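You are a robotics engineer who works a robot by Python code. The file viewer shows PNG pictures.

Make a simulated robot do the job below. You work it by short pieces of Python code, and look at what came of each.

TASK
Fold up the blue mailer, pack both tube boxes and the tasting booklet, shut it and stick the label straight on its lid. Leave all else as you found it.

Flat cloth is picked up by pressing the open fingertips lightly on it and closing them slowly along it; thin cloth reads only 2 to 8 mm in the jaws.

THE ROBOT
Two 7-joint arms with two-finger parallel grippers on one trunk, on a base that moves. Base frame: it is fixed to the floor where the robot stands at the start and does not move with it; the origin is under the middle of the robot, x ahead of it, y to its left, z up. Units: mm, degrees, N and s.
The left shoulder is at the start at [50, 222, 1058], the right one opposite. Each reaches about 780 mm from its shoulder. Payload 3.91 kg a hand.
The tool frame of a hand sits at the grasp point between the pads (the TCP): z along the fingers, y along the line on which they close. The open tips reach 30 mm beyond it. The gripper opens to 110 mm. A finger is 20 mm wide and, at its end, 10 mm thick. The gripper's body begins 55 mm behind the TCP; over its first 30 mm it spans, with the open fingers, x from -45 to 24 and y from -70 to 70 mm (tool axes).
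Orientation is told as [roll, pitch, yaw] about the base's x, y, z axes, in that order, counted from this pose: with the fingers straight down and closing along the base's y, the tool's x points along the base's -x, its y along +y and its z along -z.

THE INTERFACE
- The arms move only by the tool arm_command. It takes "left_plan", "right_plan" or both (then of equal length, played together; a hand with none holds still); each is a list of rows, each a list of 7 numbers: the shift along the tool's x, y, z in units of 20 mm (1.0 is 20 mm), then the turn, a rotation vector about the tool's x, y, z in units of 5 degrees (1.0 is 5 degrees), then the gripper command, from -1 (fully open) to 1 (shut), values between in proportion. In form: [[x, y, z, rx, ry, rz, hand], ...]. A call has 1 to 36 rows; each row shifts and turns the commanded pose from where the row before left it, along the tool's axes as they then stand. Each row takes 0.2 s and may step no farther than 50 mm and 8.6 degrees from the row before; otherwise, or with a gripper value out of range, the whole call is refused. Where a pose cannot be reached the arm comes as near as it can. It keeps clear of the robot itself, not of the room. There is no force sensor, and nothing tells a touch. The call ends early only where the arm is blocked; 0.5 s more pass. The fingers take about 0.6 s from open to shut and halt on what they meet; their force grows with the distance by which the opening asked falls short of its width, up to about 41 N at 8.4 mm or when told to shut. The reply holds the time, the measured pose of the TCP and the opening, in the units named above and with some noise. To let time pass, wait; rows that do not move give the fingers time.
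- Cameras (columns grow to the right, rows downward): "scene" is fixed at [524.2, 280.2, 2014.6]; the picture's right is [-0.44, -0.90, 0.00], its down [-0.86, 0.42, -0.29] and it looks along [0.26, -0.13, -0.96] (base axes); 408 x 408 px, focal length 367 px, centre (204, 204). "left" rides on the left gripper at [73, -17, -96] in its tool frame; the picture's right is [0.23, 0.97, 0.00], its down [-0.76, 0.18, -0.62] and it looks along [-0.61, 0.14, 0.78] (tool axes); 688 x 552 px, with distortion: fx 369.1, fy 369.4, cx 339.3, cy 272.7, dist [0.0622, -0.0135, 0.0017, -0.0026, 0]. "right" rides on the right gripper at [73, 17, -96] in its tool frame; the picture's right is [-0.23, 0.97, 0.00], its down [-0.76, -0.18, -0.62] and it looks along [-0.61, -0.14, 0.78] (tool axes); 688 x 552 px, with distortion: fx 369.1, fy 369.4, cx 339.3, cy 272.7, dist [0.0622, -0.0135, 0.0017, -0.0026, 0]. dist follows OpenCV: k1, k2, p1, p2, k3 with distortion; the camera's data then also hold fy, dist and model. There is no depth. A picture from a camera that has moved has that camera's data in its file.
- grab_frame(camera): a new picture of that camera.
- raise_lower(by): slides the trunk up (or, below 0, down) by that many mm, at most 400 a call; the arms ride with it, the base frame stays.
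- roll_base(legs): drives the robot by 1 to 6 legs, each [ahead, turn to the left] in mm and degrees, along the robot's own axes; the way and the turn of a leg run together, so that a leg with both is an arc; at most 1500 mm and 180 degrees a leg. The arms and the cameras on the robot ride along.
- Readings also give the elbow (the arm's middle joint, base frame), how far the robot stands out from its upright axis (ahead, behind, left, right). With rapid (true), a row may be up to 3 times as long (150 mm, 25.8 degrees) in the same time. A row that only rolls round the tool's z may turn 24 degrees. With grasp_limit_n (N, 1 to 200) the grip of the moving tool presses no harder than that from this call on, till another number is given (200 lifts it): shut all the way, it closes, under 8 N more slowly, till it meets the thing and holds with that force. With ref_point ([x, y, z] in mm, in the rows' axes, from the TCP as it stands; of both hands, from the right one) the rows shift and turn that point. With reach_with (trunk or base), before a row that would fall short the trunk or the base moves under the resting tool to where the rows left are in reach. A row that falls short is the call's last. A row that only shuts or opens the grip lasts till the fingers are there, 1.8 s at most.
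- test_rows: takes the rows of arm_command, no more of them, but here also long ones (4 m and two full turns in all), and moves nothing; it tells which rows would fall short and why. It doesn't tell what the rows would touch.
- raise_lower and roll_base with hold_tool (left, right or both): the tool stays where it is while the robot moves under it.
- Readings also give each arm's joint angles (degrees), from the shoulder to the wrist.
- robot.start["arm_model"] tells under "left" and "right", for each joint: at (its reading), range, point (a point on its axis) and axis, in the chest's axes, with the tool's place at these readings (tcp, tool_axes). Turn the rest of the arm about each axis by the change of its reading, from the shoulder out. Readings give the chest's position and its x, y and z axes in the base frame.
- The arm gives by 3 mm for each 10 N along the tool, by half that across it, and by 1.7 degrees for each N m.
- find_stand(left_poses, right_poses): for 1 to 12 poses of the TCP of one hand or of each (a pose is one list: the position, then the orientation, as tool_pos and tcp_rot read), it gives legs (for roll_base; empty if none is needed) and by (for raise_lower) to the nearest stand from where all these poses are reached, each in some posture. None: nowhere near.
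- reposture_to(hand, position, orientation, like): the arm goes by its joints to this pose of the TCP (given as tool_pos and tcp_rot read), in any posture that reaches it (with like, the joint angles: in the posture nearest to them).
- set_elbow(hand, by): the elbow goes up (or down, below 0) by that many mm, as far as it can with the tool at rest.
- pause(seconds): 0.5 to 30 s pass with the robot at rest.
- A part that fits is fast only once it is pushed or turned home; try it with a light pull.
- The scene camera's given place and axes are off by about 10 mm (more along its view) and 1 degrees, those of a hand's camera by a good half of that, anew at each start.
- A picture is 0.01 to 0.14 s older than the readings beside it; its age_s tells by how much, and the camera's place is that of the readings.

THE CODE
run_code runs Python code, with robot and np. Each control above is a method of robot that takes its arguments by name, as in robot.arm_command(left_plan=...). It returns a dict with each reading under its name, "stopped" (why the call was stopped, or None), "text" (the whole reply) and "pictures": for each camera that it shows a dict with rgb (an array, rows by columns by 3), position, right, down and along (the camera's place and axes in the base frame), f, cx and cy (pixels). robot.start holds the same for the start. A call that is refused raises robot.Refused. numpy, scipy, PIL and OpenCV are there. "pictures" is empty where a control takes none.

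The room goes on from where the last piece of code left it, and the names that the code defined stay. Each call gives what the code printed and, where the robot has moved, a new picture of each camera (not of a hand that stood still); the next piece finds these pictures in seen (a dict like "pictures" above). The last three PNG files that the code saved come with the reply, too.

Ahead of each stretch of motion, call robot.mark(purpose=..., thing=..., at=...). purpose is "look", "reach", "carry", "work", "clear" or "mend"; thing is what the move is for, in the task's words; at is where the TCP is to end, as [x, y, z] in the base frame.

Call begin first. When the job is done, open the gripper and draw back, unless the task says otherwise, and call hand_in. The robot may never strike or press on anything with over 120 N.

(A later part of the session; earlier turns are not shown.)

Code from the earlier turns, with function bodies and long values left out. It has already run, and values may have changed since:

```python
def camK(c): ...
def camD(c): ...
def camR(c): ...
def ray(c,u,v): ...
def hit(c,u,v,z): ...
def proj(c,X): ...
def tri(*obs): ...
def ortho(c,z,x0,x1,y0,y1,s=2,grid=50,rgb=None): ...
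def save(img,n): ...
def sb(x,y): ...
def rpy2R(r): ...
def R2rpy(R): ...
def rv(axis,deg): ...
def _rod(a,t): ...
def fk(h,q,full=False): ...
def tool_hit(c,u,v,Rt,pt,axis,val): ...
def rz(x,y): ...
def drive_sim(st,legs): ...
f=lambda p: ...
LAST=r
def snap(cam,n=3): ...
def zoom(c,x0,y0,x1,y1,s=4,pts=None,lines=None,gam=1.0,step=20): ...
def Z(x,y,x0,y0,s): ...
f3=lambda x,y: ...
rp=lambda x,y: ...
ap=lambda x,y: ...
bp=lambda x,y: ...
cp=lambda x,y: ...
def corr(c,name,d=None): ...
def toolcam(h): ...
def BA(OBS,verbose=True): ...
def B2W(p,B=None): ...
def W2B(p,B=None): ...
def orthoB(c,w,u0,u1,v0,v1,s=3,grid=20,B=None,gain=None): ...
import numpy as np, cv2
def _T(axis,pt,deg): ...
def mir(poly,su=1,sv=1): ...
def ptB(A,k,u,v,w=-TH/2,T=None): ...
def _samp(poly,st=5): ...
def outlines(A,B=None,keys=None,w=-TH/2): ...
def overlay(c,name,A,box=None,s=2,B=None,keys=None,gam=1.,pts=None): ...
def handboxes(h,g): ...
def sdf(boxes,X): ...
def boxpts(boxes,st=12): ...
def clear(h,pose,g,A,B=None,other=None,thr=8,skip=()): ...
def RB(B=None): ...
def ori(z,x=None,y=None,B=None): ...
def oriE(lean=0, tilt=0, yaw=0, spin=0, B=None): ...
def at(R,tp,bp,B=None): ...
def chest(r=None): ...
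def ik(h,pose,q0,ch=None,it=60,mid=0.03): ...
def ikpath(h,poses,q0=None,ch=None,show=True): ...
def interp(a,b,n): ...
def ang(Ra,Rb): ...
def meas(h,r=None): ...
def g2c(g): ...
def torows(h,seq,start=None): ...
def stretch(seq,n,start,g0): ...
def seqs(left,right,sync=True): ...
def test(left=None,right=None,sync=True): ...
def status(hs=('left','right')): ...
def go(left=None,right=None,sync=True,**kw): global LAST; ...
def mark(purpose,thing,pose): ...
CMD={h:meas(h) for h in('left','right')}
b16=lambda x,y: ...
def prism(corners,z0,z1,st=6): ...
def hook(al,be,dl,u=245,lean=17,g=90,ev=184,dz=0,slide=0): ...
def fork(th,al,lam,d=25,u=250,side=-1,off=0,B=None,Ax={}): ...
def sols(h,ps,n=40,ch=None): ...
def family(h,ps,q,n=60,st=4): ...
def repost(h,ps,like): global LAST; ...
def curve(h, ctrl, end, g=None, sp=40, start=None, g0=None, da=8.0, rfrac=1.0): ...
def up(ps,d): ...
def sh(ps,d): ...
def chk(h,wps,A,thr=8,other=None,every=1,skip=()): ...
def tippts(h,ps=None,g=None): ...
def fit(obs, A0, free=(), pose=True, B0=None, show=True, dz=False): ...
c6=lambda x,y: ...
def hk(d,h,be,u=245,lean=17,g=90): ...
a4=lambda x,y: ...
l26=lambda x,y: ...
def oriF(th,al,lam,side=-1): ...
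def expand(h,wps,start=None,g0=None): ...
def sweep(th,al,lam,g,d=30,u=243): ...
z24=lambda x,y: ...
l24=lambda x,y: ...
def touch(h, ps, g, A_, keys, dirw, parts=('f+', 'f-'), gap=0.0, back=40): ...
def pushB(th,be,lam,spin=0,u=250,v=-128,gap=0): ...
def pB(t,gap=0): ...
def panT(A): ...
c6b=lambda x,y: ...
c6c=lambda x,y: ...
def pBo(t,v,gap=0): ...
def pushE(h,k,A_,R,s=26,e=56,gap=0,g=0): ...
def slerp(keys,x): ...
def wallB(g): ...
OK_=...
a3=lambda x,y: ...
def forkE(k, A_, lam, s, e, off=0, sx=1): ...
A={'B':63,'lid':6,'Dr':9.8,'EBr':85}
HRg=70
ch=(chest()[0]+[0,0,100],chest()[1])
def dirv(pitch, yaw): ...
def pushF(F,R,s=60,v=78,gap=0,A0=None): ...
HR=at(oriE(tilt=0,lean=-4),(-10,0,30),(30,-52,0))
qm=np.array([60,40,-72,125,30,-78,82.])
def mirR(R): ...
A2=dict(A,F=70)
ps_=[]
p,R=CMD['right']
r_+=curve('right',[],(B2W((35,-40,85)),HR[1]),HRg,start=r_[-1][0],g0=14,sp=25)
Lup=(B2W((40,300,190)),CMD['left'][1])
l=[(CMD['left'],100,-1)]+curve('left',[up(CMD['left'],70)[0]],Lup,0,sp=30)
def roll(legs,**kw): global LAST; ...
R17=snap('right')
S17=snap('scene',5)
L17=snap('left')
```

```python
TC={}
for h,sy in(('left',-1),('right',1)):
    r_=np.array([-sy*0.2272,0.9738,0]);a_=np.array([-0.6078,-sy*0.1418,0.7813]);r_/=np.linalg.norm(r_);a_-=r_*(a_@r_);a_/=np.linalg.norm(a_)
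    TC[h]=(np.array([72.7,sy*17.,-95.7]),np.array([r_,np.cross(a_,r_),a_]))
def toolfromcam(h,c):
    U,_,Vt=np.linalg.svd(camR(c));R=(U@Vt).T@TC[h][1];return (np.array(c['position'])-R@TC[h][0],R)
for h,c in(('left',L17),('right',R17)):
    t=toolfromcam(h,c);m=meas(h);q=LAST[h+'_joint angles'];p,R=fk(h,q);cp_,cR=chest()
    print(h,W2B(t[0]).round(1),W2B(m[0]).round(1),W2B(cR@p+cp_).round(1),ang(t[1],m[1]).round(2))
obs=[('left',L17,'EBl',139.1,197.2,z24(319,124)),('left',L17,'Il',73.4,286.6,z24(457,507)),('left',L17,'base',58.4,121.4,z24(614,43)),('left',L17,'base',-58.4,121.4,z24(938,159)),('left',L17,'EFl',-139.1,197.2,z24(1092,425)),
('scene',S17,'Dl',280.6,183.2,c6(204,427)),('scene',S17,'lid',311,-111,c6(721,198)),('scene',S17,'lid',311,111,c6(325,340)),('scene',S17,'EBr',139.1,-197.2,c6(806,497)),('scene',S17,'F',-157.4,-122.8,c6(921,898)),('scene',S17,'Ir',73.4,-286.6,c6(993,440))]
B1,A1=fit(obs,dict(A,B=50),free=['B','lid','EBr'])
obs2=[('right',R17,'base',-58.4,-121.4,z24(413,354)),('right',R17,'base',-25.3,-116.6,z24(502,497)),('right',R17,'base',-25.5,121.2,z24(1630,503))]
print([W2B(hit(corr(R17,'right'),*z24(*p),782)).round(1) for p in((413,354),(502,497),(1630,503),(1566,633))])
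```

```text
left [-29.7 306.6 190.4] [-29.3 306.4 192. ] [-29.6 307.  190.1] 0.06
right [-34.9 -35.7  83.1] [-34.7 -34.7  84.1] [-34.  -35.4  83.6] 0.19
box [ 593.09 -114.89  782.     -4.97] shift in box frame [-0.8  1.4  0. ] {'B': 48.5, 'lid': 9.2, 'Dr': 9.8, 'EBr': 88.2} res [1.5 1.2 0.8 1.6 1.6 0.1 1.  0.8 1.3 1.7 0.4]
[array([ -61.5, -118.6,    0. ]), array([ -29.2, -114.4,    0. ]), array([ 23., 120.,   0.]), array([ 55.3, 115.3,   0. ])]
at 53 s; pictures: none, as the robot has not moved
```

```python
BOX=B1.copy();BOX[:2]=(B1[:2]+np.array([593.78,-116.36]))/2;A=dict(A1,lid=8,B=49.5)
HR=at(oriE(tilt=0,lean=0),(0,0,30),(22,-55,0))
RF=oriE(lean=45,yaw=-25)
pf=[pushF(F,RF) for F in(0,30,60,90,120,140,155)]
tgt=(B2W((-175,170,130)),RF)
q,e=ik('left',tgt,qm);print(q.round(0),e)
q0=np.array(LAST['left_joint angles']);cp_,cR=chest()
for qq in sorted(family('left',tgt,q),key=lambda q:q[0])[::8]:
    pts=np.array([W2B(cR@fk('left',q0+(qq-q0)*t)[0]+cp_) for t in np.linspace(0,1,21)])
    a,b=pts[0],pts[-1];d=np.linalg.norm(np.cross(pts-a,(b-a)/np.linalg.norm(b-a)),axis=1).max()
    print('  ',qq.round(0),'minz',pts[:,2].min().round(0),'dev',d.round(0),pts[10].round(0))
ikpath('left',[tgt]+[p[0] for p in pf],q0=q)
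print([clear('left',ps,0,A_,thr=14,other=(HR,HRg),skip=('F',)) for ps,A_ in pf],clear('right',HR,HRg,pf[-1][1],thr=15))
```

```text
[ 63. 101. -67. 143.  47. -61.  66.] 251.97781819865233
0 [ 63. 102. -67. 143.  47. -61.  66.] 253.5 elbow [-423.  542.  299.]
1 [ 41.  45. -91. 142.  -3. -82.  75.] 0.0 elbow [-249.  431.  102.]
2 [ 44.  44. -84. 143.   7. -92.  72.] 47.6 elbow [-234.  425.  111.]
3 [ 52.  43. -78. 143.  19. -93.  71.] 47.6 elbow [-213.  423.  134.]
4 [ 59.  44. -77. 143.  27. -89.  71.] 16.3 elbow [-200.  426.  159.]
5 [ 62.  45. -77. 139.  29. -82.  68.] 0.0 elbow [-198.  430.  171.]
6 [ 62.  46. -79. 134.  28. -77.  67.] 0.0 elbow [-198.  430.  171.]
7 [ 61.  46. -80. 132.  27. -75.  66.] 0.0 elbow [-199.  430.  168.]
[{}, {}, {}, {}, {}, {}, {}] {'f+:base': 0.0, 'f+:table': 2.0, 'f-:base': 0.0, 'f-:table': 2.0, 'body:EBr': 9.1}
at 53 s; pictures: none, as the robot has not moved
```

```python
import inspect
cs=snap('scene',4);cl=snap('left',2);cr=snap('right',2)
print(type(cs),cs.keys() if hasattr(cs,'keys') else None)
save(zoom(cs,0,0,408,408,2.4),'s.png');save(zoom(cl,0,0,688,552,1.4),'l.png');save(zoom(cr,0,0,688,552,1.4),'r.png')
print(LAST['text'])
import pprint;pprint.pprint(robot.start['arm_model'])
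```

```text
<class 'dict'> dict_keys(['position', 'right', 'down', 'along', 'f', 'cx', 'cy', 'age_s', 'rgb'])
t: 53.2
left_tool_pos: [590.8, 191.4, 974.0]
left_tcp_rot: [0.3, 38.0, 88.4]
left_grip_width: 0.0
left_joint angles: [86.0, 75.8, -72.7, 96.8, -56.2, 84.6, -59.5]
left_elbow: [337.5, 430.0, 1055.7]
right_tool_pos: [556.2, -148.0, 866.1]
right_tcp_rot: [-0.3, 3.8, -4.9]
right_grip_width: 70.0
right_joint angles: [77.8, 16.5, -73.8, 88.3, 81.2, -103.8, 65.6]
right_elbow: [410.0, -385.7, 999.6]
trunk travel left (down, up): [-298.0, 185.0]
robot x, y, heading: [126.3, -49.9, -8.3]
stands out: [501.0, 293.0, 566.0, 353.0]
chest position: [124.2, -47.9, 1055.1]
chest axes: [[0.9882, -0.1534, 0.0002], [0.1534, 0.9882, 0.0], [-0.0002, 0.0, 1.0]]
{'left': {'at': [77.87, 86.15, -67.57, 114.0, -86.43, 99.68, -151.93],
          'axis': [[0.0, -1.0, 0.0],
                   [0.2101, 0.0, 0.9777],
                   [-0.0657, -0.9977, 0.0141],
                   [0.178, -0.0256, -0.9837],
                   [-0.8702, 0.4625, -0.1695],
                   [0.4695, 0.8829, -0.0014],
                   [-0.0006, 0.0019, 1.0]],
          'point': [[50.0, 157.8, 0.0],
                    [50.0, 222.2, 0.0],
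                    [55.9, 311.3, -1.3],
                    [89.2, 517.9, -0.6],
                    [178.6, 493.0, 16.2],
                    [349.0, 402.4, 49.4],
                    [349.0, 402.3, -5.6]],
          'range': [[-66.0, 170.0],
                    [-23.0, 147.0],
                    [-147.0, 147.0],
                    [2.0, 144.0],
                    [-164.0, 164.0],
                    [-115.0, 115.0],
                    [-172.0, 172.0]],
          'slides': [False, False, False, False, False, False, False],
          'tcp': [349.1, 402.1, -140.6],
          'tool_axes': [[-1.0, -0.0012, -0.0006],
                        [-0.0012, 1.0, -0.0019],
                        [0.0006, -0.0019, -1.0]]},
 'right': {'at': [-31.58, 126.63, 26.63, 110.94, 116.27, -70.56, 34.66],
           'axis': [[0.0, -1.0, 0.0],
                    [-0.852, 0.0, 0.5236],
                    [0.3124, -0.8025, 0.5083],
                    [-0.0061, 0.5333, 0.8459],
                    [0.7755, 0.5365, -0.3327],
                    [0.5688, -0.8225, -0.0005],
                    [-0.0001, 0.0006, -1.0]],
           'point': [[50.0, -157.8, 0.0],
                     [50.0, -222.2, 0.0],
                     [77.9, -293.9, 45.4],
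                     [162.0, -455.7, 148.0],
                     [246.1, -419.4, 125.7],
                     [397.9, -314.3, 60.6],
                     [397.9, -314.3, 5.6]],
           'range': [[-66.0, 170.0],
                     [-23.0, 147.0],
                     [-147.0, 147.0],
                     [2.0, 144.0],
                     [-164.0, 164.0],
                     [-115.0, 115.0],
                     [-172.0, 172.0]],
           'slides': [False, False, False, False, False, False, False],
           'tcp': [397.9, -314.2, -129.4],
           'tool_axes': [[-1.0, 0.0, 0.0001],
                         [0.0, 1.0, 0.0006],
                         [-0.0001, 0.0006, -1.0]]}}
at 53 s; pictures: s.png, l.png, r.png
```

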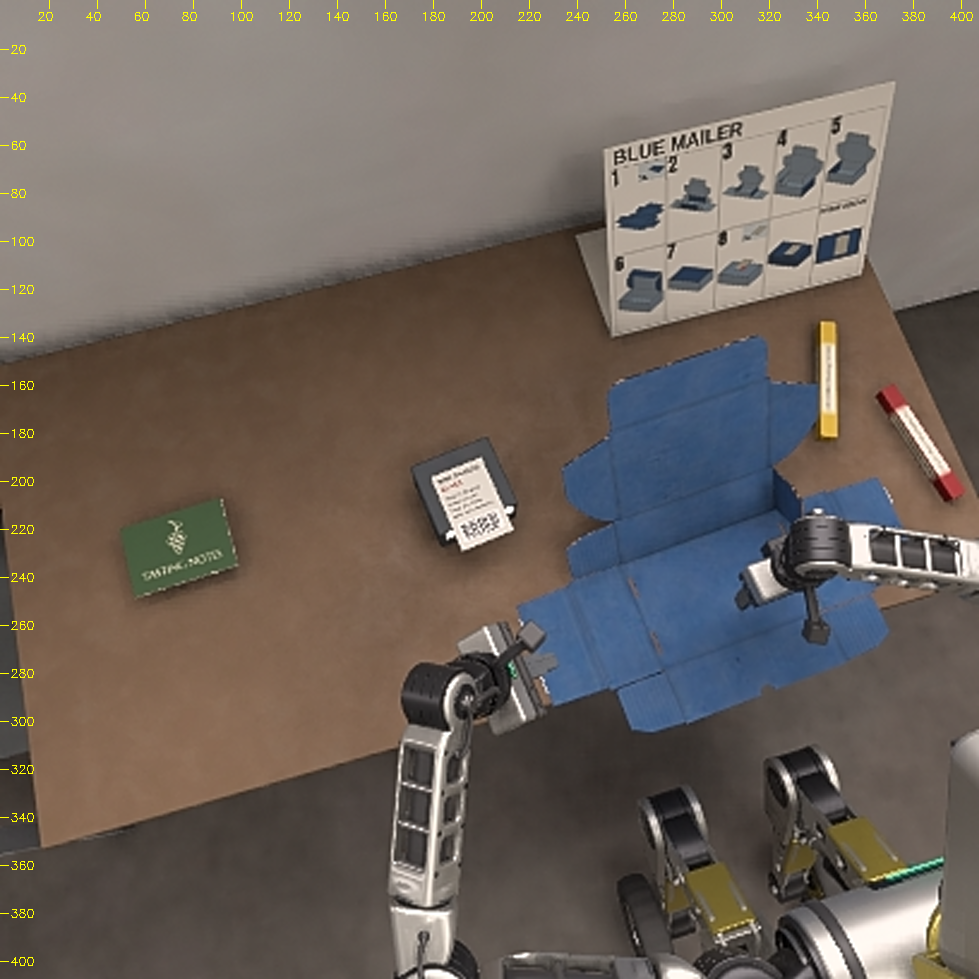

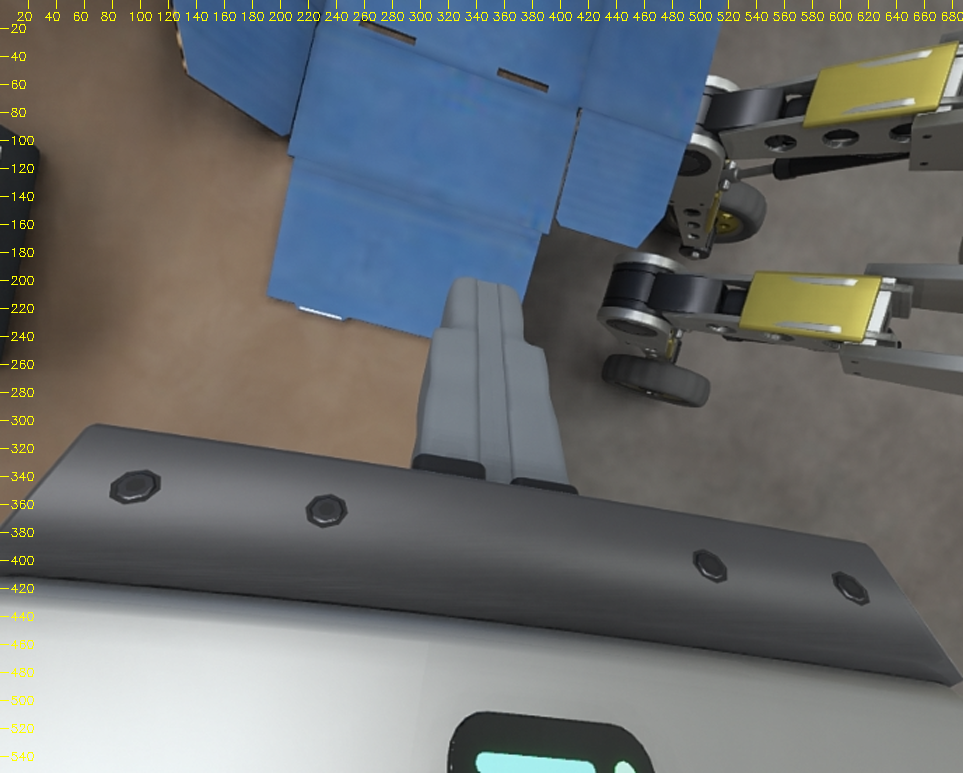

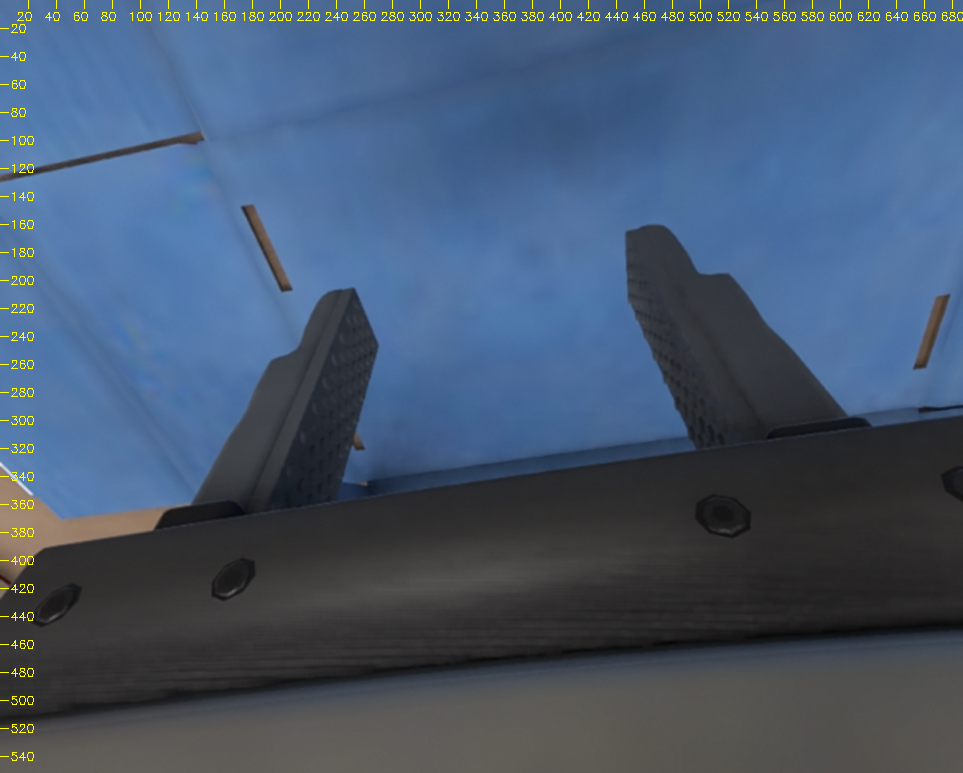

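```python
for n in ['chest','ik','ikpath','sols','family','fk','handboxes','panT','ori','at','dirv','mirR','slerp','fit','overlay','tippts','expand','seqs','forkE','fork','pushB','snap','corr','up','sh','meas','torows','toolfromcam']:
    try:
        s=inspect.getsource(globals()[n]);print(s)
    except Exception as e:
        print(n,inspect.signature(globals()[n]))
print(chest())
print(HR,HRg,RF,qm,OK_)
```

```text
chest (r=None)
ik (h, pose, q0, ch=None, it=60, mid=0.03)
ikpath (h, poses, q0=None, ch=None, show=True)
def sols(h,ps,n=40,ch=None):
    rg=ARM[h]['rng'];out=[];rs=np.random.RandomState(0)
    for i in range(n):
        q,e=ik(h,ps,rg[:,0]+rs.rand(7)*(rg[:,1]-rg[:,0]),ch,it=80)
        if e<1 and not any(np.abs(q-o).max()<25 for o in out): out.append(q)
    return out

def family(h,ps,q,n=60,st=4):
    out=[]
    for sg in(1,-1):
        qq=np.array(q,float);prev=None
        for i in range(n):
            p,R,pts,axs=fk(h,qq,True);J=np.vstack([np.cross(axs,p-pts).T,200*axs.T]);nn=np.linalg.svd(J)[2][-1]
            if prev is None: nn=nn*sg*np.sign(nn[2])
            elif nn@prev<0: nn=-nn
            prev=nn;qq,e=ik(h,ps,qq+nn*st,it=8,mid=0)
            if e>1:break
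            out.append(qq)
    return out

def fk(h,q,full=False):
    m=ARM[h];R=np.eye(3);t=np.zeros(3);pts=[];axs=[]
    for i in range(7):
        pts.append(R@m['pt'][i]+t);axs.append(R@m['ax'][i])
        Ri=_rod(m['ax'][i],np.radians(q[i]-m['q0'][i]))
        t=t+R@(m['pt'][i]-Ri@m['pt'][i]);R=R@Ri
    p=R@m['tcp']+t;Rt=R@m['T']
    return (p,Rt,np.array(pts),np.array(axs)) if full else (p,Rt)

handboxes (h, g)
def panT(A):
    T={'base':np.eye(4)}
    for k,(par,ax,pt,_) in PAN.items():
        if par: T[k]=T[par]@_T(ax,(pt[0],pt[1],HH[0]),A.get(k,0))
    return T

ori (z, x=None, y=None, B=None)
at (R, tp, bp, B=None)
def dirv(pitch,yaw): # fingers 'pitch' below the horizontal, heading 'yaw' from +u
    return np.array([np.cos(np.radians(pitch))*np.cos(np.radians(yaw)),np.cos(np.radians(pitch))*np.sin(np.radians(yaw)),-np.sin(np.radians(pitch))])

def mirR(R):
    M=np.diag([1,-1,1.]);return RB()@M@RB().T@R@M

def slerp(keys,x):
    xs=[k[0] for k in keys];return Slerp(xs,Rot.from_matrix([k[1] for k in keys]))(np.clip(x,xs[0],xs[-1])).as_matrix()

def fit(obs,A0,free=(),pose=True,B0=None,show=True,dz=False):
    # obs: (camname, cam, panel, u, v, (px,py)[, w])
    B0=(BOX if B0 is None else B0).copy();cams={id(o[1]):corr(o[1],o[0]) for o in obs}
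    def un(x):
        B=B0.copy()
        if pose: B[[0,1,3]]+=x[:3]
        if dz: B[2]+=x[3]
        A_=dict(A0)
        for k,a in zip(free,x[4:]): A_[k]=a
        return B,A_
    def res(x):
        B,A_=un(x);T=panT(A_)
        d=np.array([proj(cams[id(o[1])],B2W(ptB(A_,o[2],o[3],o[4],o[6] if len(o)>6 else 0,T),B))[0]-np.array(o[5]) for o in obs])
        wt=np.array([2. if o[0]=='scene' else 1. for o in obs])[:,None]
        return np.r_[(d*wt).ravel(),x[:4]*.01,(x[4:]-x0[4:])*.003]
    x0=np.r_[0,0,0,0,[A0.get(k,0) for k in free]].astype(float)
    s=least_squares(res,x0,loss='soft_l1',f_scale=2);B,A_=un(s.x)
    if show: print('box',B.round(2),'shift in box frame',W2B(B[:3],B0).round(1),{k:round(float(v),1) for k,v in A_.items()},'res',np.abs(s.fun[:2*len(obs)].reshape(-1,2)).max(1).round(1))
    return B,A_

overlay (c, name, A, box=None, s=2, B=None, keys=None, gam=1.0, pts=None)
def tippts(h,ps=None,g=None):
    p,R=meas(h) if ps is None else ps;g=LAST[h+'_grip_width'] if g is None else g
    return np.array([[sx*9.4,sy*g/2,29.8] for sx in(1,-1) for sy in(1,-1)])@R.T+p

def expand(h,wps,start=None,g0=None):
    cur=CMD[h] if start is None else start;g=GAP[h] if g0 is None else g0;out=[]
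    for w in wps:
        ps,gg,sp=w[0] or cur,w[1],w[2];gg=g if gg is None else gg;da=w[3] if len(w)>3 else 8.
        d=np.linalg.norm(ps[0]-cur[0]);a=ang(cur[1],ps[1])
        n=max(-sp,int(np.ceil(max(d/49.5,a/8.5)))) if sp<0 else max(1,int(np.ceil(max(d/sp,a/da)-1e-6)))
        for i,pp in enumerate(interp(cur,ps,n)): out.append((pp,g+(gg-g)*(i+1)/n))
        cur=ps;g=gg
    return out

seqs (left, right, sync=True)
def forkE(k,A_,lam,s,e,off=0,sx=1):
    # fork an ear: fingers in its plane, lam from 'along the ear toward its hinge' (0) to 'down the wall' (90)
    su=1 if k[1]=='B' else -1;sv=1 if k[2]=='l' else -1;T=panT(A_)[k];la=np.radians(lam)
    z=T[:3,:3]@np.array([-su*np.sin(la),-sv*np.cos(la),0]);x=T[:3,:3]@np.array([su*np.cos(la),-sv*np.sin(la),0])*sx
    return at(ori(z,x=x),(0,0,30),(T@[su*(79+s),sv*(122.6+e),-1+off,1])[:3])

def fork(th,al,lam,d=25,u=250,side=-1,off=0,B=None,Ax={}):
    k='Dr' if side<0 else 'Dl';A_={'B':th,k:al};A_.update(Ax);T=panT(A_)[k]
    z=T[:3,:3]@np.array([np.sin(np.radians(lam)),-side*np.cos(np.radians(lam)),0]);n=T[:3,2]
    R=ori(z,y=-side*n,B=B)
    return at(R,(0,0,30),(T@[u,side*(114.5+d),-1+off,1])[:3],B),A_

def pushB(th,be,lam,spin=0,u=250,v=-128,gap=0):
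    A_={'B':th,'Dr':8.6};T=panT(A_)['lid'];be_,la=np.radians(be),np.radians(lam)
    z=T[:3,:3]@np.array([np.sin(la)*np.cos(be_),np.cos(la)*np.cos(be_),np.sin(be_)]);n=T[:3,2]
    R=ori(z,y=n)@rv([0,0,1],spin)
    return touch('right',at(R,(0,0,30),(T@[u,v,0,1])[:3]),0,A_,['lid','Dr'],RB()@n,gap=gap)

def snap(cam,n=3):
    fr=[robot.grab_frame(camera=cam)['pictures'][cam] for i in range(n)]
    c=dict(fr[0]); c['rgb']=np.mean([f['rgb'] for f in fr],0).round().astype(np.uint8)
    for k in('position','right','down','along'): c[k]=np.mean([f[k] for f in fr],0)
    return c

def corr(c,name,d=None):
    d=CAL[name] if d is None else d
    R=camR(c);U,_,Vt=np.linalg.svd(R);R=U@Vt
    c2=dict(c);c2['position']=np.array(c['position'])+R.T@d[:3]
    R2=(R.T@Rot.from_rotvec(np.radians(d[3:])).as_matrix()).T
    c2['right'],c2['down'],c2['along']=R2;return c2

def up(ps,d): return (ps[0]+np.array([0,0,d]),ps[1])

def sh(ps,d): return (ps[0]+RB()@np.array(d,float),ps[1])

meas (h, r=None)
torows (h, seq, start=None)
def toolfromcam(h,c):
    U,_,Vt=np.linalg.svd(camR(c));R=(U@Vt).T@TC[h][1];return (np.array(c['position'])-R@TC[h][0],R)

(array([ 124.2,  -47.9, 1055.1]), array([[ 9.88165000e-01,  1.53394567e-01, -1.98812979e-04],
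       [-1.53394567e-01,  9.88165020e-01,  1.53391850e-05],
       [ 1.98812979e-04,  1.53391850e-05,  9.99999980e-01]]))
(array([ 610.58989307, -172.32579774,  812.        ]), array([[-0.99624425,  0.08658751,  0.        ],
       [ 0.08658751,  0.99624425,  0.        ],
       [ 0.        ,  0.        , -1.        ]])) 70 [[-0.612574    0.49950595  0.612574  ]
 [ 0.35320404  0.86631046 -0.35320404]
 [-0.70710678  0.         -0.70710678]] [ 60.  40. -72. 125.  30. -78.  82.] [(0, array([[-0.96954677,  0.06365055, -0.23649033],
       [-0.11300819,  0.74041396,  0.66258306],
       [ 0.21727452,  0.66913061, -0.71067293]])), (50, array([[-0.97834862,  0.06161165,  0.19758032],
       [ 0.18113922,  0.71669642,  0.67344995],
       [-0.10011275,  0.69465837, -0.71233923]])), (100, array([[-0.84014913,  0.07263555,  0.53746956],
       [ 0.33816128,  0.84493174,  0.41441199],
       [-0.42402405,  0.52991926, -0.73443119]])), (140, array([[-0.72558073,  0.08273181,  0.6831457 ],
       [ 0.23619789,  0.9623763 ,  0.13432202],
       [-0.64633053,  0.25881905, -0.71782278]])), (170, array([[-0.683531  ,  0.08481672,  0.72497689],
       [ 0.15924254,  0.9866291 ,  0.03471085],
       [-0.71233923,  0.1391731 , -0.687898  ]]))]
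at 53 s; pictures: none, as the robot has not moved
```

```python
ch0=chest()
RF=oriE(lean=45,yaw=-25)
Fs=[0,15,30,45,60,80,100,120,140]
pf=[pushF(F,RF)[0] for F in Fs]
for F,p in zip(Fs,pf): print(F,W2B(p[0]).round(0))
for dz in (80,120,160):
    ch=(ch0[0]+[0,0,dz],ch0[1]);print('dz',dz)
    ikpath('left',[sh(pf[0],(-25,0,100)),sh(pf[0],(-25,0,0))]+pf,qm,ch)
    ikpath('right',[HR],None,ch)
```

```text
0 [-158.   87.  -23.]
15 [-164.   87.    7.]
30 [-161.   87.   32.]
45 [-151.   87.   53.]
60 [-139.   87.   66.]
80 [-119.   87.   78.]
100 [-98.  87.  82.]
120 [-73.  87.  76.]
140 [-55.  87.  63.]
dz 80
0 [ 44.  43. -96. 143.  -4. -90.  78.] 33.7 elbow [-238.  424.  187.]
1 [ 31.  44. -97. 131. -18. -74.  81.] 0.0 elbow [-279.  428.  156.]
2 [ 31.  44. -91. 128. -14. -70.  77.] 0.0 elbow [-280.  429.  156.]
3 [ 29.  45. -88. 134. -12. -74.  73.] 0.0 elbow [-285.  432.  156.]
4 [ 29.  45. -84. 138.  -8. -78.  70.] 0.0 elbow [-284.  432.  157.]
5 [ 30.  44. -80. 140.  -3. -80.  67.] 0.0 elbow [-278.  431.  160.]
6 [ 32.  44. -77. 141.   1. -81.  65.] 0.0 elbow [-272.  430.  163.]
7 [ 35.  44. -74. 139.   6. -80.  63.] 0.0 elbow [-261.  429.  170.]
8 [ 37.  44. -72. 136.  10. -78.  62.] 0.0 elbow [-253.  428.  176.]
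9 [ 39.  44. -71. 132.  13. -74.  60.] 0.0 elbow [-247.  426.  179.]
10 [ 39.  43. -71. 127.  13. -71.  59.] 0.0 elbow [-245.  424.  179.]
0 [ 69.  14. -82.  71.  70. -86.  52.] 0.0 elbow [-168. -270.  249.]
dz 120
0 [ 39.  44. -98. 141. -10. -83.  79.] 0.0 elbow [-255.  428.  215.]
1 [ 27.  42. -97. 123. -22. -68.  83.] 0.0 elbow [-291.  423.  184.]
2 [ 27.  42. -91. 120. -19. -64.  80.] 0.0 elbow [-291.  423.  184.]
3 [ 25.  44. -88. 127. -17. -68.  75.] 0.0 elbow [-297.  429.  186.]
4 [ 25.  44. -85. 131. -13. -71.  71.] 0.0 elbow [-298.  431.  188.]
5 [ 26.  44. -81. 134.  -9. -73.  68.] 0.0 elbow [-294.  432.  191.]
6 [ 27.  44. -78. 135.  -5. -74.  66.] 0.0 elbow [-289.  431.  193.]
7 [ 29.  44. -75. 134.  -0. -74.  64.] 0.0 elbow [-279.  429.  197.]
8 [ 32.  44. -73. 131.   4. -72.  62.] 0.0 elbow [-271.  427.  201.]
9 [ 33.  43. -72. 127.   7. -69.  60.] 0.0 elbow [-264.  424.  203.]
10 [ 34.  42. -71. 122.   8. -65.  59.] 0.0 elbow [-261.  420.  201.]
0 [ 65.  12. -83.  66.  67. -81.  50.] 0.0 elbow [-174. -261.  271.]
dz 160
0 [ 35.  44. -99. 134. -16. -77.  81.] 0.0 elbow [-268.  428.  244.]
1 [ 24.  40. -96. 114. -26. -62.  86.] 0.0 elbow [-300.  414.  213.]
2 [ 24.  40. -91. 112. -23. -59.  83.] 0.0 elbow [-300.  414.  212.]
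3 [ 22.  42. -88. 119. -21. -63.  78.] 0.0 elbow [-307.  422.  215.]
4 [ 22.  43. -85. 124. -18. -65.  74.] 0.0 elbow [-309.  426.  218.]
5 [ 22.  43. -82. 127. -14. -67.  71.] 0.0 elbow [-305.  428.  222.]
6 [ 23.  43. -79. 128. -10. -68.  68.] 0.0 elbow [-301.  429.  224.]
7 [ 26.  43. -76. 127.  -6. -68.  65.] 0.0 elbow [-292.  427.  228.]
8 [ 28.  43. -74. 125.  -2. -66.  63.] 0.0 elbow [-284.  425.  230.]
9 [ 29.  42. -73. 121.   1. -63.  61.] 0.0 elbow [-276.  420.  231.]
10 [ 30.  40. -72. 116.   3. -59.  60.] 0.0 elbow [-272.  415.  229.]
0 [ 62.  10. -84.  60.  65. -77.  48.] 0.0 elbow [-179. -248.  294.]
at 53 s; pictures: none, as the robot has not moved
```

```python
def lift(by,**kw):
    global LAST
    r=robot.raise_lower(by=float(by),**kw);LAST=r
    for h in CMD:
        if kw.get('hold_tool') not in(h,'both'): CMD[h]=meas(h)
    print('stopped',r['stopped'],'t',r['t'],r['chest position']);return r
ch=(ch0[0]+[0,0,130],ch0[1])
PL=sh(pf[0],(-22,45,135));print(W2B(PL[0]))
q1,e=ik('left',PL,qm,ch);print(q1.round(),e)
q0=np.array(LAST['left_joint angles'])
for f_ in np.linspace(0,1,11):
    p,R=fk('left',q0+(q1-q0)*f_);ps=(ch[0]+ch[1]@p,ch[1]@R)
    print(round(f_,1),W2B(ps[0]).round(),(RB().T@ps[1][:,2]).round(2),clear('left',ps,0,A,other=(CMD['right'],70),thr=30))
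# the ears afterwards
for k in('EBl',):
    A2=dict(A,F=75);ps=[]
    for E in(0,30,60,90,120,150,170):
        R=mirR(slerp(OK_,E));p=pushE('left',k,dict(A2,**{k:E}),R,s=28,e=55);ps.append(p)
        print(E,W2B(p[0]).round(),clear('left',p,0,dict(A2,**{k:E}),other=(HR,70),thr=10))
    ikpath('left',ps,q1,ch)
```

```text
[-180.22569146  131.96508716  112.39133457]
[ 37.  58. -92. 143.  -8. -77.  76.] 44.865646283998146
0.0 [-30. 306. 320.] [ 0.03 -0.61 -0.79] {}
0.1 [-18. 248. 302.] [ 0.08 -0.74 -0.66] {}
0.2 [-14. 197. 289.] [ 0.14 -0.84 -0.52] {}
0.3 [-13. 156. 277.] [ 0.23 -0.9  -0.38] {}
0.4 [-14. 126. 263.] [ 0.33 -0.91 -0.26] {}
0.5 [-17. 108. 245.] [ 0.46 -0.87 -0.2 ] {}
0.6 [-25. 101. 220.] [ 0.59 -0.78 -0.2 ] {}
0.7 [-41. 104. 187.] [ 0.69 -0.67 -0.27] {}
0.8 [-68. 114. 151.] [ 0.75 -0.53 -0.4 ] {}
0.9 [-108.  131.  115.] [ 0.74 -0.37 -0.56] {}
1.0 [-160.  154.   86.] [ 0.66 -0.2  -0.72] {}
0 [126. 197.  25.] {'f+:EBl': 8.3, 'f+:table': -2.1, 'f-:EBl': 0.0, 'f-:table': 3.9, 'body:Dl': 7.2, 'body:disp': -4.8, 'body:label': -29.5, 'wrist:disp': 2.2, 'wrist:label': 2.3}
30 [ 90. 200.  50.] {'f-:EBl': 0.0}
60 [ 59. 180.  70.] {'f+:EBl': 6.7, 'f-:EBl': 0.0}
90 [ 42. 148.  79.] {'f+:EBl': 6.3, 'f-:EBl': 0.0}
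120 [ 41. 111.  76.] {'f+:EBl': 5.3, 'f-:EBl': 0.0, 'cam:F': 7.7, 'cam:EFl': 8.5}
150 [53. 82. 62.] {'f+:EBl': 3.0, 'f-:EBl': 0.0, 'body:other': 23.8, 'cam:F': -2.8}
170 [66. 72. 49.] {'f+:EBl': 0.8, 'f-:EBl': 0.0, 'body:other': 11.2, 'wrist:other': 37.2, 'cam:F': -1.8, 'cam:other': 38.8}
0 [ 67.  11. -78.   3. 121. -92. -19.] 52.6 elbow [-132.  266.  293.]
1 [  75.  -22.  -80.    3.  117. -114. -113.] 563.8 elbow [-158.   98.  335.]
2 [  80.   48. -113.   80.  -43.   30. -171.] 15.2 elbow [-187.  440.  358.]
3 [  81.   49. -114.   99. -117.   20. -103.] 0.0 elbow [-191.  445.  363.]
4 [  65.   44.  -94.  104. -151.   45.  -85.] 0.0 elbow [-189.  422.  304.]
5 [  65.   33.  -98.   99. -162.   59.  -79.] 0.0 elbow [-164.  372.  289.]
6 [  72.   25. -109.   92. -163.   59.  -72.] 0.0 elbow [-141.  338.  310.]
at 53 s; pictures: none, as the robot has not moved
```

```python
def earpath(h,k,keys,A0,Es,s=28,e=55,other=None,thr=10,show=True):
    out=[]
    for E in Es:
        A_=dict(A0,**{k:E});R=slerp(keys,E);p=pushE(h,k,A_,R,s=s(E) if callable(s) else s,e=e);out.append(p)
        if show: print(E,W2B(p[0]).round(),clear(h,p,0,A_,other=other,thr=thr))
    return out
for lean,tilt,s in[(0,42,36),(0,35,36),(5,42,36),(-5,35,40),(0,30,36),(8,50,36)]:
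    R=oriE(lean=lean,tilt=-tilt);p=pushE('left','EBl',A,R,s=s,e=55)
    print(lean,tilt,s,W2B(p[0]).round(),clear('left',p,0,A,thr=15))
    print([q.round() for q in sols('left',p,15)][:3])
```

```text
0 42 36 [125. 198.  30.] {'f+:EBl': 4.9, 'f+:table': 3.7, 'f-:EBl': -4.7, 'f-:table': 9.7, 'body:Dl': 7.7, 'body:label': -4.7}
[array([  58.,   26.,  -32.,   49.,  -97.,   91., -169.]), array([  96.,   31., -133.,   49.,  -11.,   63.,  171.]), array([ 83., -12.,  99.,  49., 123., 102., 146.])]
0 35 36 [125. 195.  32.] {'f+:EBl': 1.3, 'f+:table': 4.6, 'f-:EBl': -5.5, 'f-:table': 9.7, 'body:Dl': -3.5, 'body:label': -3.6}
[array([  61.,   27.,  -38.,   52.,  -99.,   90., -164.]), array([ 82., -16.,  92.,  52., 123., 101., 148.]), array([  56.,    2.,   19.,   52.,   22., -111.,   -1.])]
5 42 36 [122. 198.  30.] {'f+:EBl': 3.2, 'f+:table': 3.0, 'f-:EBl': -6.0, 'f-:table': 9.1, 'body:Dl': 9.9, 'body:label': 5.8}
[array([  53.,   28.,  -29.,   59., -100.,   87., -164.]), array([  99.,   34., -135.,   59.,  -10.,   53.,  171.]), array([ 83., -16., 100.,  59., 125., 100., 142.])]
-5 35 40 [130. 195.  35.] {'f+:EBl': 3.2, 'f+:table': 6.9, 'f-:EBl': -1.9, 'f-:table': 12.0, 'body:Dl': -5.1, 'body:disp': 15.0, 'body:label': -14.3}
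[array([  67.,   23.,  -42.,   40.,  -97.,   94., -170.]), array([ 82., -10.,  92.,  40., 121., 102., 153.]), array([  63.,    2.,   23.,   40.,   15., -111.,   -4.])]
0 30 36 [125. 193.  34.] {'f+:EBl': -1.3, 'f+:table': 5.2, 'f-:EBl': -6.3, 'f-:table': 9.7, 'body:Dl': -6.1, 'body:label': -3.1}
[array([  63.,   28.,  -43.,   54., -101.,   90., -161.]), array([ 80., -18.,  87.,  54., 123., 101., 149.]), array([  56.,    1.,   16.,   54.,   19., -111.,    1.])]
8 50 36 [121. 200.  27.] {'f+:EBl': 5.5, 'f+:table': 1.9, 'f-:EBl': -3.5, 'f-:table': 8.8, 'body:label': 10.6}
[array([  47.,   27.,  -20.,   60.,  -99.,   86., -167.]), array([  95.,   39., -131.,   60.,   -4.,   52.,  164.]), array([ 85., -13., 108.,  60., 126., 100., 138.])]
at 53 s; pictures: none, as the robot has not moved
```

```python
def pushE(h,k,A_,R,s=26,e=56,gap=0,g=0,back=70):
    su=1 if k[1]=='B' else -1;sv=1 if k[2]=='l' else -1
    T=panT(A_)[k];ps=at(R,(0,0,30),(T@[su*(79+s),sv*(122.6+e),0,1])[:3])
    return touch(h,ps,g,A_,[k],RB()@T[:3,2],gap=gap,back=back)
qL=np.array(LAST['left_joint angles'])
for lean,tilt,spin,s in[(12,45,0,44),(12,45,-20,44),(12,45,20,44),(15,50,-30,44),(15,35,-30,50),(20,30,-30,50),(8,50,-15,42)]:
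    R=oriE(lean=lean,tilt=-tilt,spin=spin);p=pushE('left','EBl',A,R,s=s,e=55)
    q,e=ik('left',p,[60,35,-50,65,-90,85,-140])
    print(lean,tilt,spin,s,W2B(p[0]).round(),(RB().T@R[:,0]).round(2),clear('left',p,0,A,thr=15),q.round(),round(e,1))
```

```text
12 45 0 44 [132. 198.  27.] [-0.98 -0.15 -0.15] {'f+:EBl': 10.4, 'f+:table': 0.7, 'f-:EBl': 0.0, 'f-:table': 7.0, 'body:label': 3.0} [  54.   36.  -43.   63.  -86.   71. -163.] 0.0
12 45 -20 44 [128. 198.  31.] [-0.92 -0.38  0.1 ] {'f+:EBl': 4.3, 'f+:table': 4.3, 'f-:EBl': 0.0, 'f-:table': 10.8, 'body:label': 9.5} [  54.   37.  -44.   64.  -85.   71. -142.] 0.0
12 45 20 44 [132. 198.  27.] [-0.92  0.1  -0.38] {'f+:EBl': 13.5, 'f+:table': -0.8, 'f-:EBl': 0.0, 'f-:table': 4.7, 'body:label': -10.0} [  53.   35.  -39.   63.  -89.   73. -171.] 42.6
15 50 -30 44 [126. 200.  29.] [-0.84 -0.49  0.24] {'f+:EBl': 3.6, 'f+:table': 3.7, 'f-:EBl': 0.0, 'f-:table': 10.4, 'body:label': 8.6, 'body:table': 10.0} [  50.   39.  -40.   67.  -83.   67. -133.] 0.0
15 35 -30 50 [133. 194.  37.] [-0.84 -0.54  0.1 ] {'f+:EBl': 0.0, 'f+:table': 8.3, 'f-:EBl': 1.1, 'f-:table': 13.8, 'body:Dl': 12.9} [  58.   39.  -50.   70.  -94.   69. -123.] 0.0
20 30 -30 50 [136. 192.  32.] [-0.81 -0.58 -0.01] {'f+:EBl': 0.0, 'f+:table': 4.3, 'f-:EBl': 1.5, 'f-:table': 9.6, 'body:Dl': 7.6} [  59.   40.  -53.   75. -102.   65. -117.] 0.0
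8 50 -15 42 [127. 200.  29.] [-0.96 -0.27  0.11] {'f+:EBl': 6.7, 'f+:table': 3.9, 'f-:EBl': 0.0, 'f-:table': 10.8, 'body:label': 4.3} [  55.   35.  -41.   57.  -81.   76. -153.] 0.0
at 53 s; pictures: none, as the robot has not moved
```

```python
save(overlay(cs,'scene',A,(160,125,400,315),5),'s.png');save(overlay(cl,'left',A,(60,0,560,300),2.4),'l.png')
```

```text
at 53 s; pictures: s.png, l.png
```

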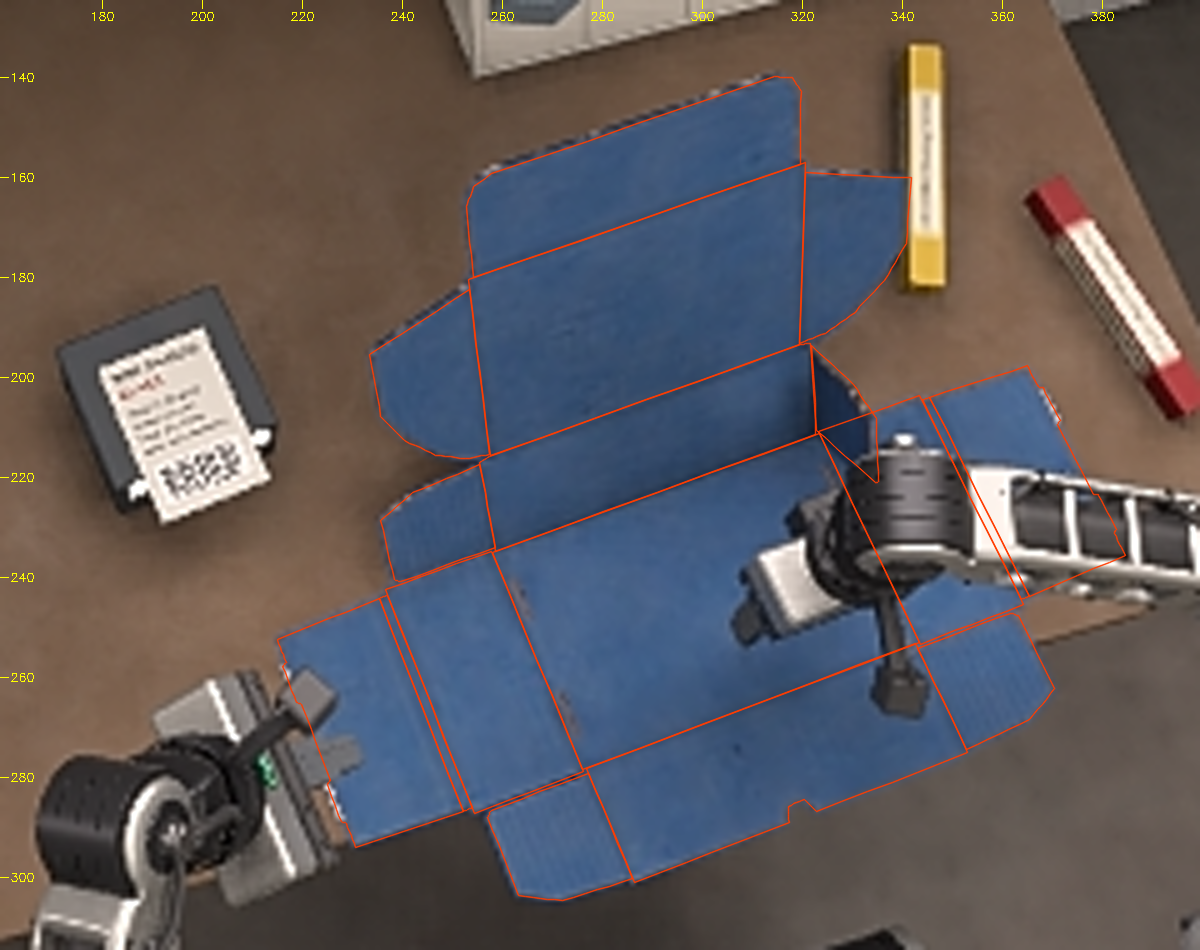

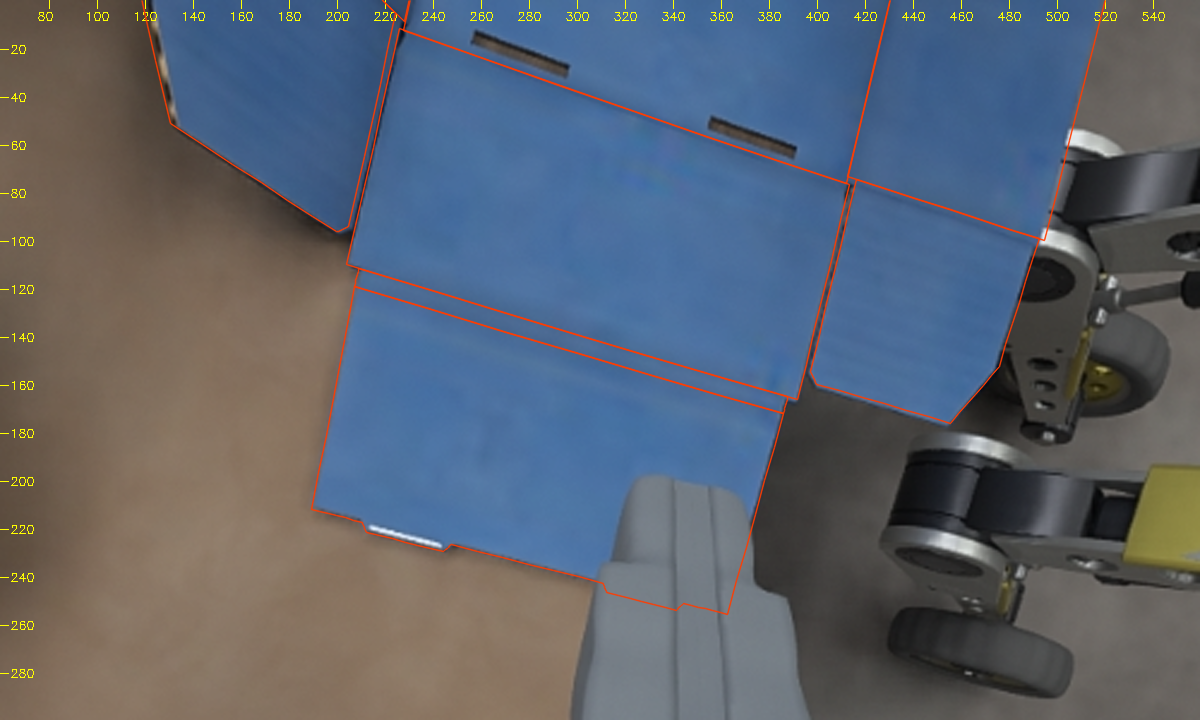

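```python
KL=[(0,oriE(lean=15,tilt=-40,spin=-25)),(50,oriE(lean=15,tilt=-42,spin=-25)),(100,oriE(lean=27,tilt=-35,spin=-20)),(140,oriE(lean=38,tilt=-20,spin=-10)),(168,oriE(lean=43,tilt=-12,spin=-5))]
sE=lambda E:np.interp(E,[0,40,90,140],[50,42,32,28])
Es=[0,20,40,60,80,100,120,140,155,166]
pe=earpath('left','EBl',KL,A,Es,s=sE,e=55,other=(HR,70),thr=12)
p0=pushE('left','EBl',A,KL[0][1],s=50,e=55,gap=5)
pin=(p0[0]-p0[1][:,2]*45+RB()@[0,-5,12],p0[1]);print(W2B(p0[0]).round(),W2B(pin[0]).round())
wl=curve('left',[B2W([60,290,170]),pin[0]-pin[1][:,2]*30+[0,0,30]],pin,0,sp=40,rfrac=.8)+[(p0,0,25)]
chk('left',wl,A,thr=12)
test(left=wl+[(p,0,-1) for p in pe])
ikpath('left',[w[0] for w in wl]+pe)
```

```text
0 [131. 196.  37.] {'f+:EBl': 0.0, 'f+:table': 9.4, 'f-:EBl': 0.0}
20 [106. 202.  52.] {'f+:EBl': 5.0, 'f-:EBl': 0.0}
40 [ 81. 195.  68.] {'f+:EBl': 4.7, 'f-:EBl': 0.0}
60 [ 63. 180.  77.] {'f+:EBl': 3.8, 'f-:EBl': 0.0}
80 [ 50. 161.  81.] {'f+:EBl': 4.9, 'f-:EBl': 0.0}
100 [ 43. 137.  81.] {'f+:EBl': 3.3, 'f-:EBl': 0.0}
120 [ 43. 114.  78.] {'f+:EBl': 5.2, 'f-:EBl': 0.0}
140 [49. 92. 69.] {'f+:EBl': 3.5, 'f-:EBl': 0.0}
155 [57. 81. 60.] {'f+:EBl': 2.6, 'f-:EBl': 0.0, 'body:other': 24.8}
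166 [64. 75. 53.] {'f+:EBl': 1.4, 'f-:EBl': 0.0, 'body:other': 16.2, 'cam:other': 36.8}
[136. 196.  32.] [124. 219.  77.]
  left 10 {'f+:EBl': 5.6, 'f-:EBl': 9.3}
  left 11 {'f+:EBl': 2.7, 'f-:EBl': 4.1}
  left 12 {'f+:EBl': 3.9, 'f-:EBl': 4.4}
  left 13 {'f+:EBl': 5.1, 'f+:table': 5.0, 'f-:EBl': 5.0, 'f-:table': 11.0, 'body:label': 8.4}
26 rows: every row is in reach
0 [ 86.  73. -73.  94. -58.  83. -67.] 0.0 elbow [-284.  516.  272.]
1 [ 86.  70. -74.  91. -60.  81. -75.] 0.0 elbow [-271.  510.  271.]
2 [ 86.  68. -75.  89. -61.  79. -83.] 0.0 elbow [-260.  504.  270.]
3 [ 86.  65. -76.  87. -63.  77. -91.] 0.0 elbow [-249.  497.  267.]
4 [ 85.  63. -76.  85. -64.  74. -99.] 0.0 elbow [-238.  490.  263.]
5 [  83.   60.  -75.   82.  -66.   71. -107.] 0.0 elbow [-229.  483.  258.]
6 [  81.   58.  -75.   80.  -67.   69. -115.] 0.0 elbow [-220.  475.  251.]
7 [  78.   56.  -73.   79.  -68.   66. -123.] 0.0 elbow [-212.  468.  242.]
8 [  75.   53.  -71.   77.  -70.   64. -130.] 0.0 elbow [-205.  460.  231.]
9 [  73.   51.  -70.   74.  -72.   63. -131.] 0.0 elbow [-198.  450.  221.]
10 [  71.   49.  -69.   73.  -73.   62. -131.] 0.0 elbow [-193.  442.  210.]
11 [  66.   43.  -68.   67.  -76.   59. -134.] 0.0 elbow [-182.  419.  188.]
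12 [  66.   44.  -67.   69.  -77.   59. -133.] 0.0 elbow [-185.  423.  187.]
13 [  64.   49.  -65.   79.  -77.   59. -128.] 0.0 elbow [-204.  446.  190.]
14 [  63.   53.  -64.   87.  -78.   58. -123.] 0.0 elbow [-218.  461.  195.]
15 [  64.   56.  -65.   96.  -84.   55. -115.] 0.0 elbow [-225.  469.  199.]
16 [  65.   56.  -68.  104.  -96.   52. -104.] 0.0 elbow [-227.  471.  204.]
17 [  66.   54.  -71.  110. -110.   52.  -92.] 0.0 elbow [-217.  463.  204.]
18 [  70.   49.  -76.  113. -125.   58.  -86.] 0.0 elbow [-195.  442.  206.]
19 [  74.   42.  -83.  112. -137.   65.  -82.] 0.0 elbow [-170.  413.  211.]
20 [  78.   37.  -90.  109. -141.   66.  -81.] 0.0 elbow [-155.  394.  223.]
21 [  82.   34.  -97.  107. -143.   66.  -79.] 0.0 elbow [-144.  378.  237.]
at 53 s; pictures: scene
```

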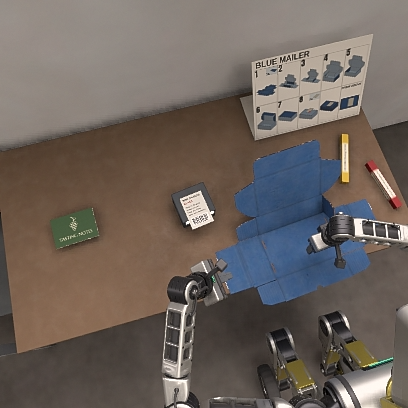

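```python
sE=lambda E:np.interp(E,[0,40,90,140],[53,42,32,28])
pe=earpath('left','EBl',KL,A,Es,s=sE,e=55,show=False)
p0=sh(pe[0],(6,0,0))
pin=(p0[0]-p0[1][:,2]*45+RB()@[5,-6,12],p0[1])
wl=curve('left',[B2W([60,290,170]),pin[0]-pin[1][:,2]*30+[0,0,30]],pin,0,sp=40,rfrac=.8)+[(p0,0,25)]
chk('left',wl,A,thr=12)
wr=curve('right',[HR[0]+[0,0,45]],up(HR,4),70,sp=20)+[(up(HR,-8),70,-2)]
chk('right',wr,A,thr=10,skip=('table','base'))
mark('reach','left back ear of the mailer (right hand pins the base)',p0)
go(left=wl,right=wr)
```

```text
left 11 {'f+:EBl': 6.6, 'f-:EBl': 8.4}
  left 12 {'f+:EBl': 5.5, 'f-:EBl': 7.4}
  left 13 {'f+:EBl': 5.3, 'f-:EBl': 6.3, 'body:label': 8.2}
  right 4 {'f+:table': 6.0, 'f-:table': 6.0, 'body:EBr': 9.3}
  right 5 {'f+:table': 0.0, 'f-:table': 0.0, 'body:EBr': 9.1}
  right 6 {'f+:table': -6.0, 'f-:table': -6.0, 'body:EBr': 9.0}
left joints allow a turn about the tool's z of: [30.0, -340.0]
right joints allow a turn about the tool's z of: [120.0, -220.0]
t 57.0 rows 14
left tcpB [137.  196.5  38.7] meas-cmd [-0.3  0.3 -1.5] rot [ 0.1 -0.2 -0.1] g 0.0 q [68.4, 42.9, -70.9, 66.4, -73.7, 57.9, -134.9]
right tcpB [ 21.5 -55.4  31.1] meas-cmd [-0.5 -0.4  9.1] rot [ 0.  -0.2  0.3] g 70.0 q [76.2, 15.8, -79.6, 76.0, 75.4, -92.9, 54.5]
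at 57 s; pictures: scene, right, left
```

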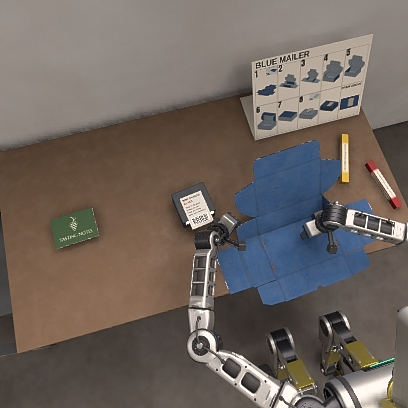

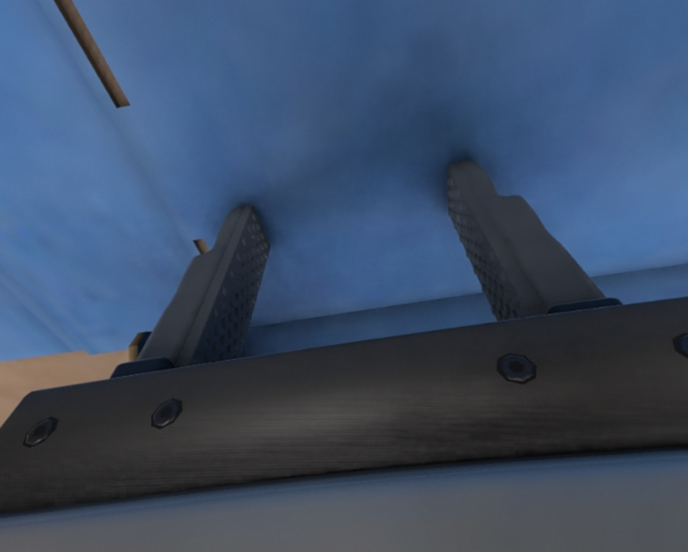

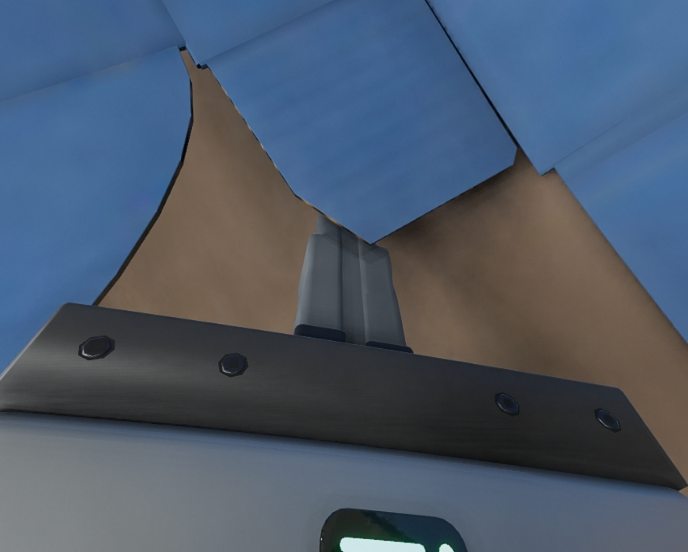

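```python
mark('work','left back ear of the mailer',pe[-2])
go(left=[(p,0,-1) for p in pe[1:-1]])
cl=snap('left',2);cs=snap('scene',3)
A_=dict(A,EBl=155)
save(overlay(cl,'left',A_,(0,0,688,400),1.6),'l.png');save(overlay(cs,'scene',A_,(200,125,400,315),5),'s.png')
```

```text
left joints allow a turn about the tool's z of: [130.0, -290.0]
t 60.1 rows 10
left tcpB [57.2 80.9 58.2] meas-cmd [ 0.   0.2 -2. ] rot [-0.1 -0.2  0. ] g 0.0 q [76.1, 37.6, -88.3, 108.8, -141.7, 66.2, -82.2]
at 60 s; pictures: scene, left, l.png, s.png
```

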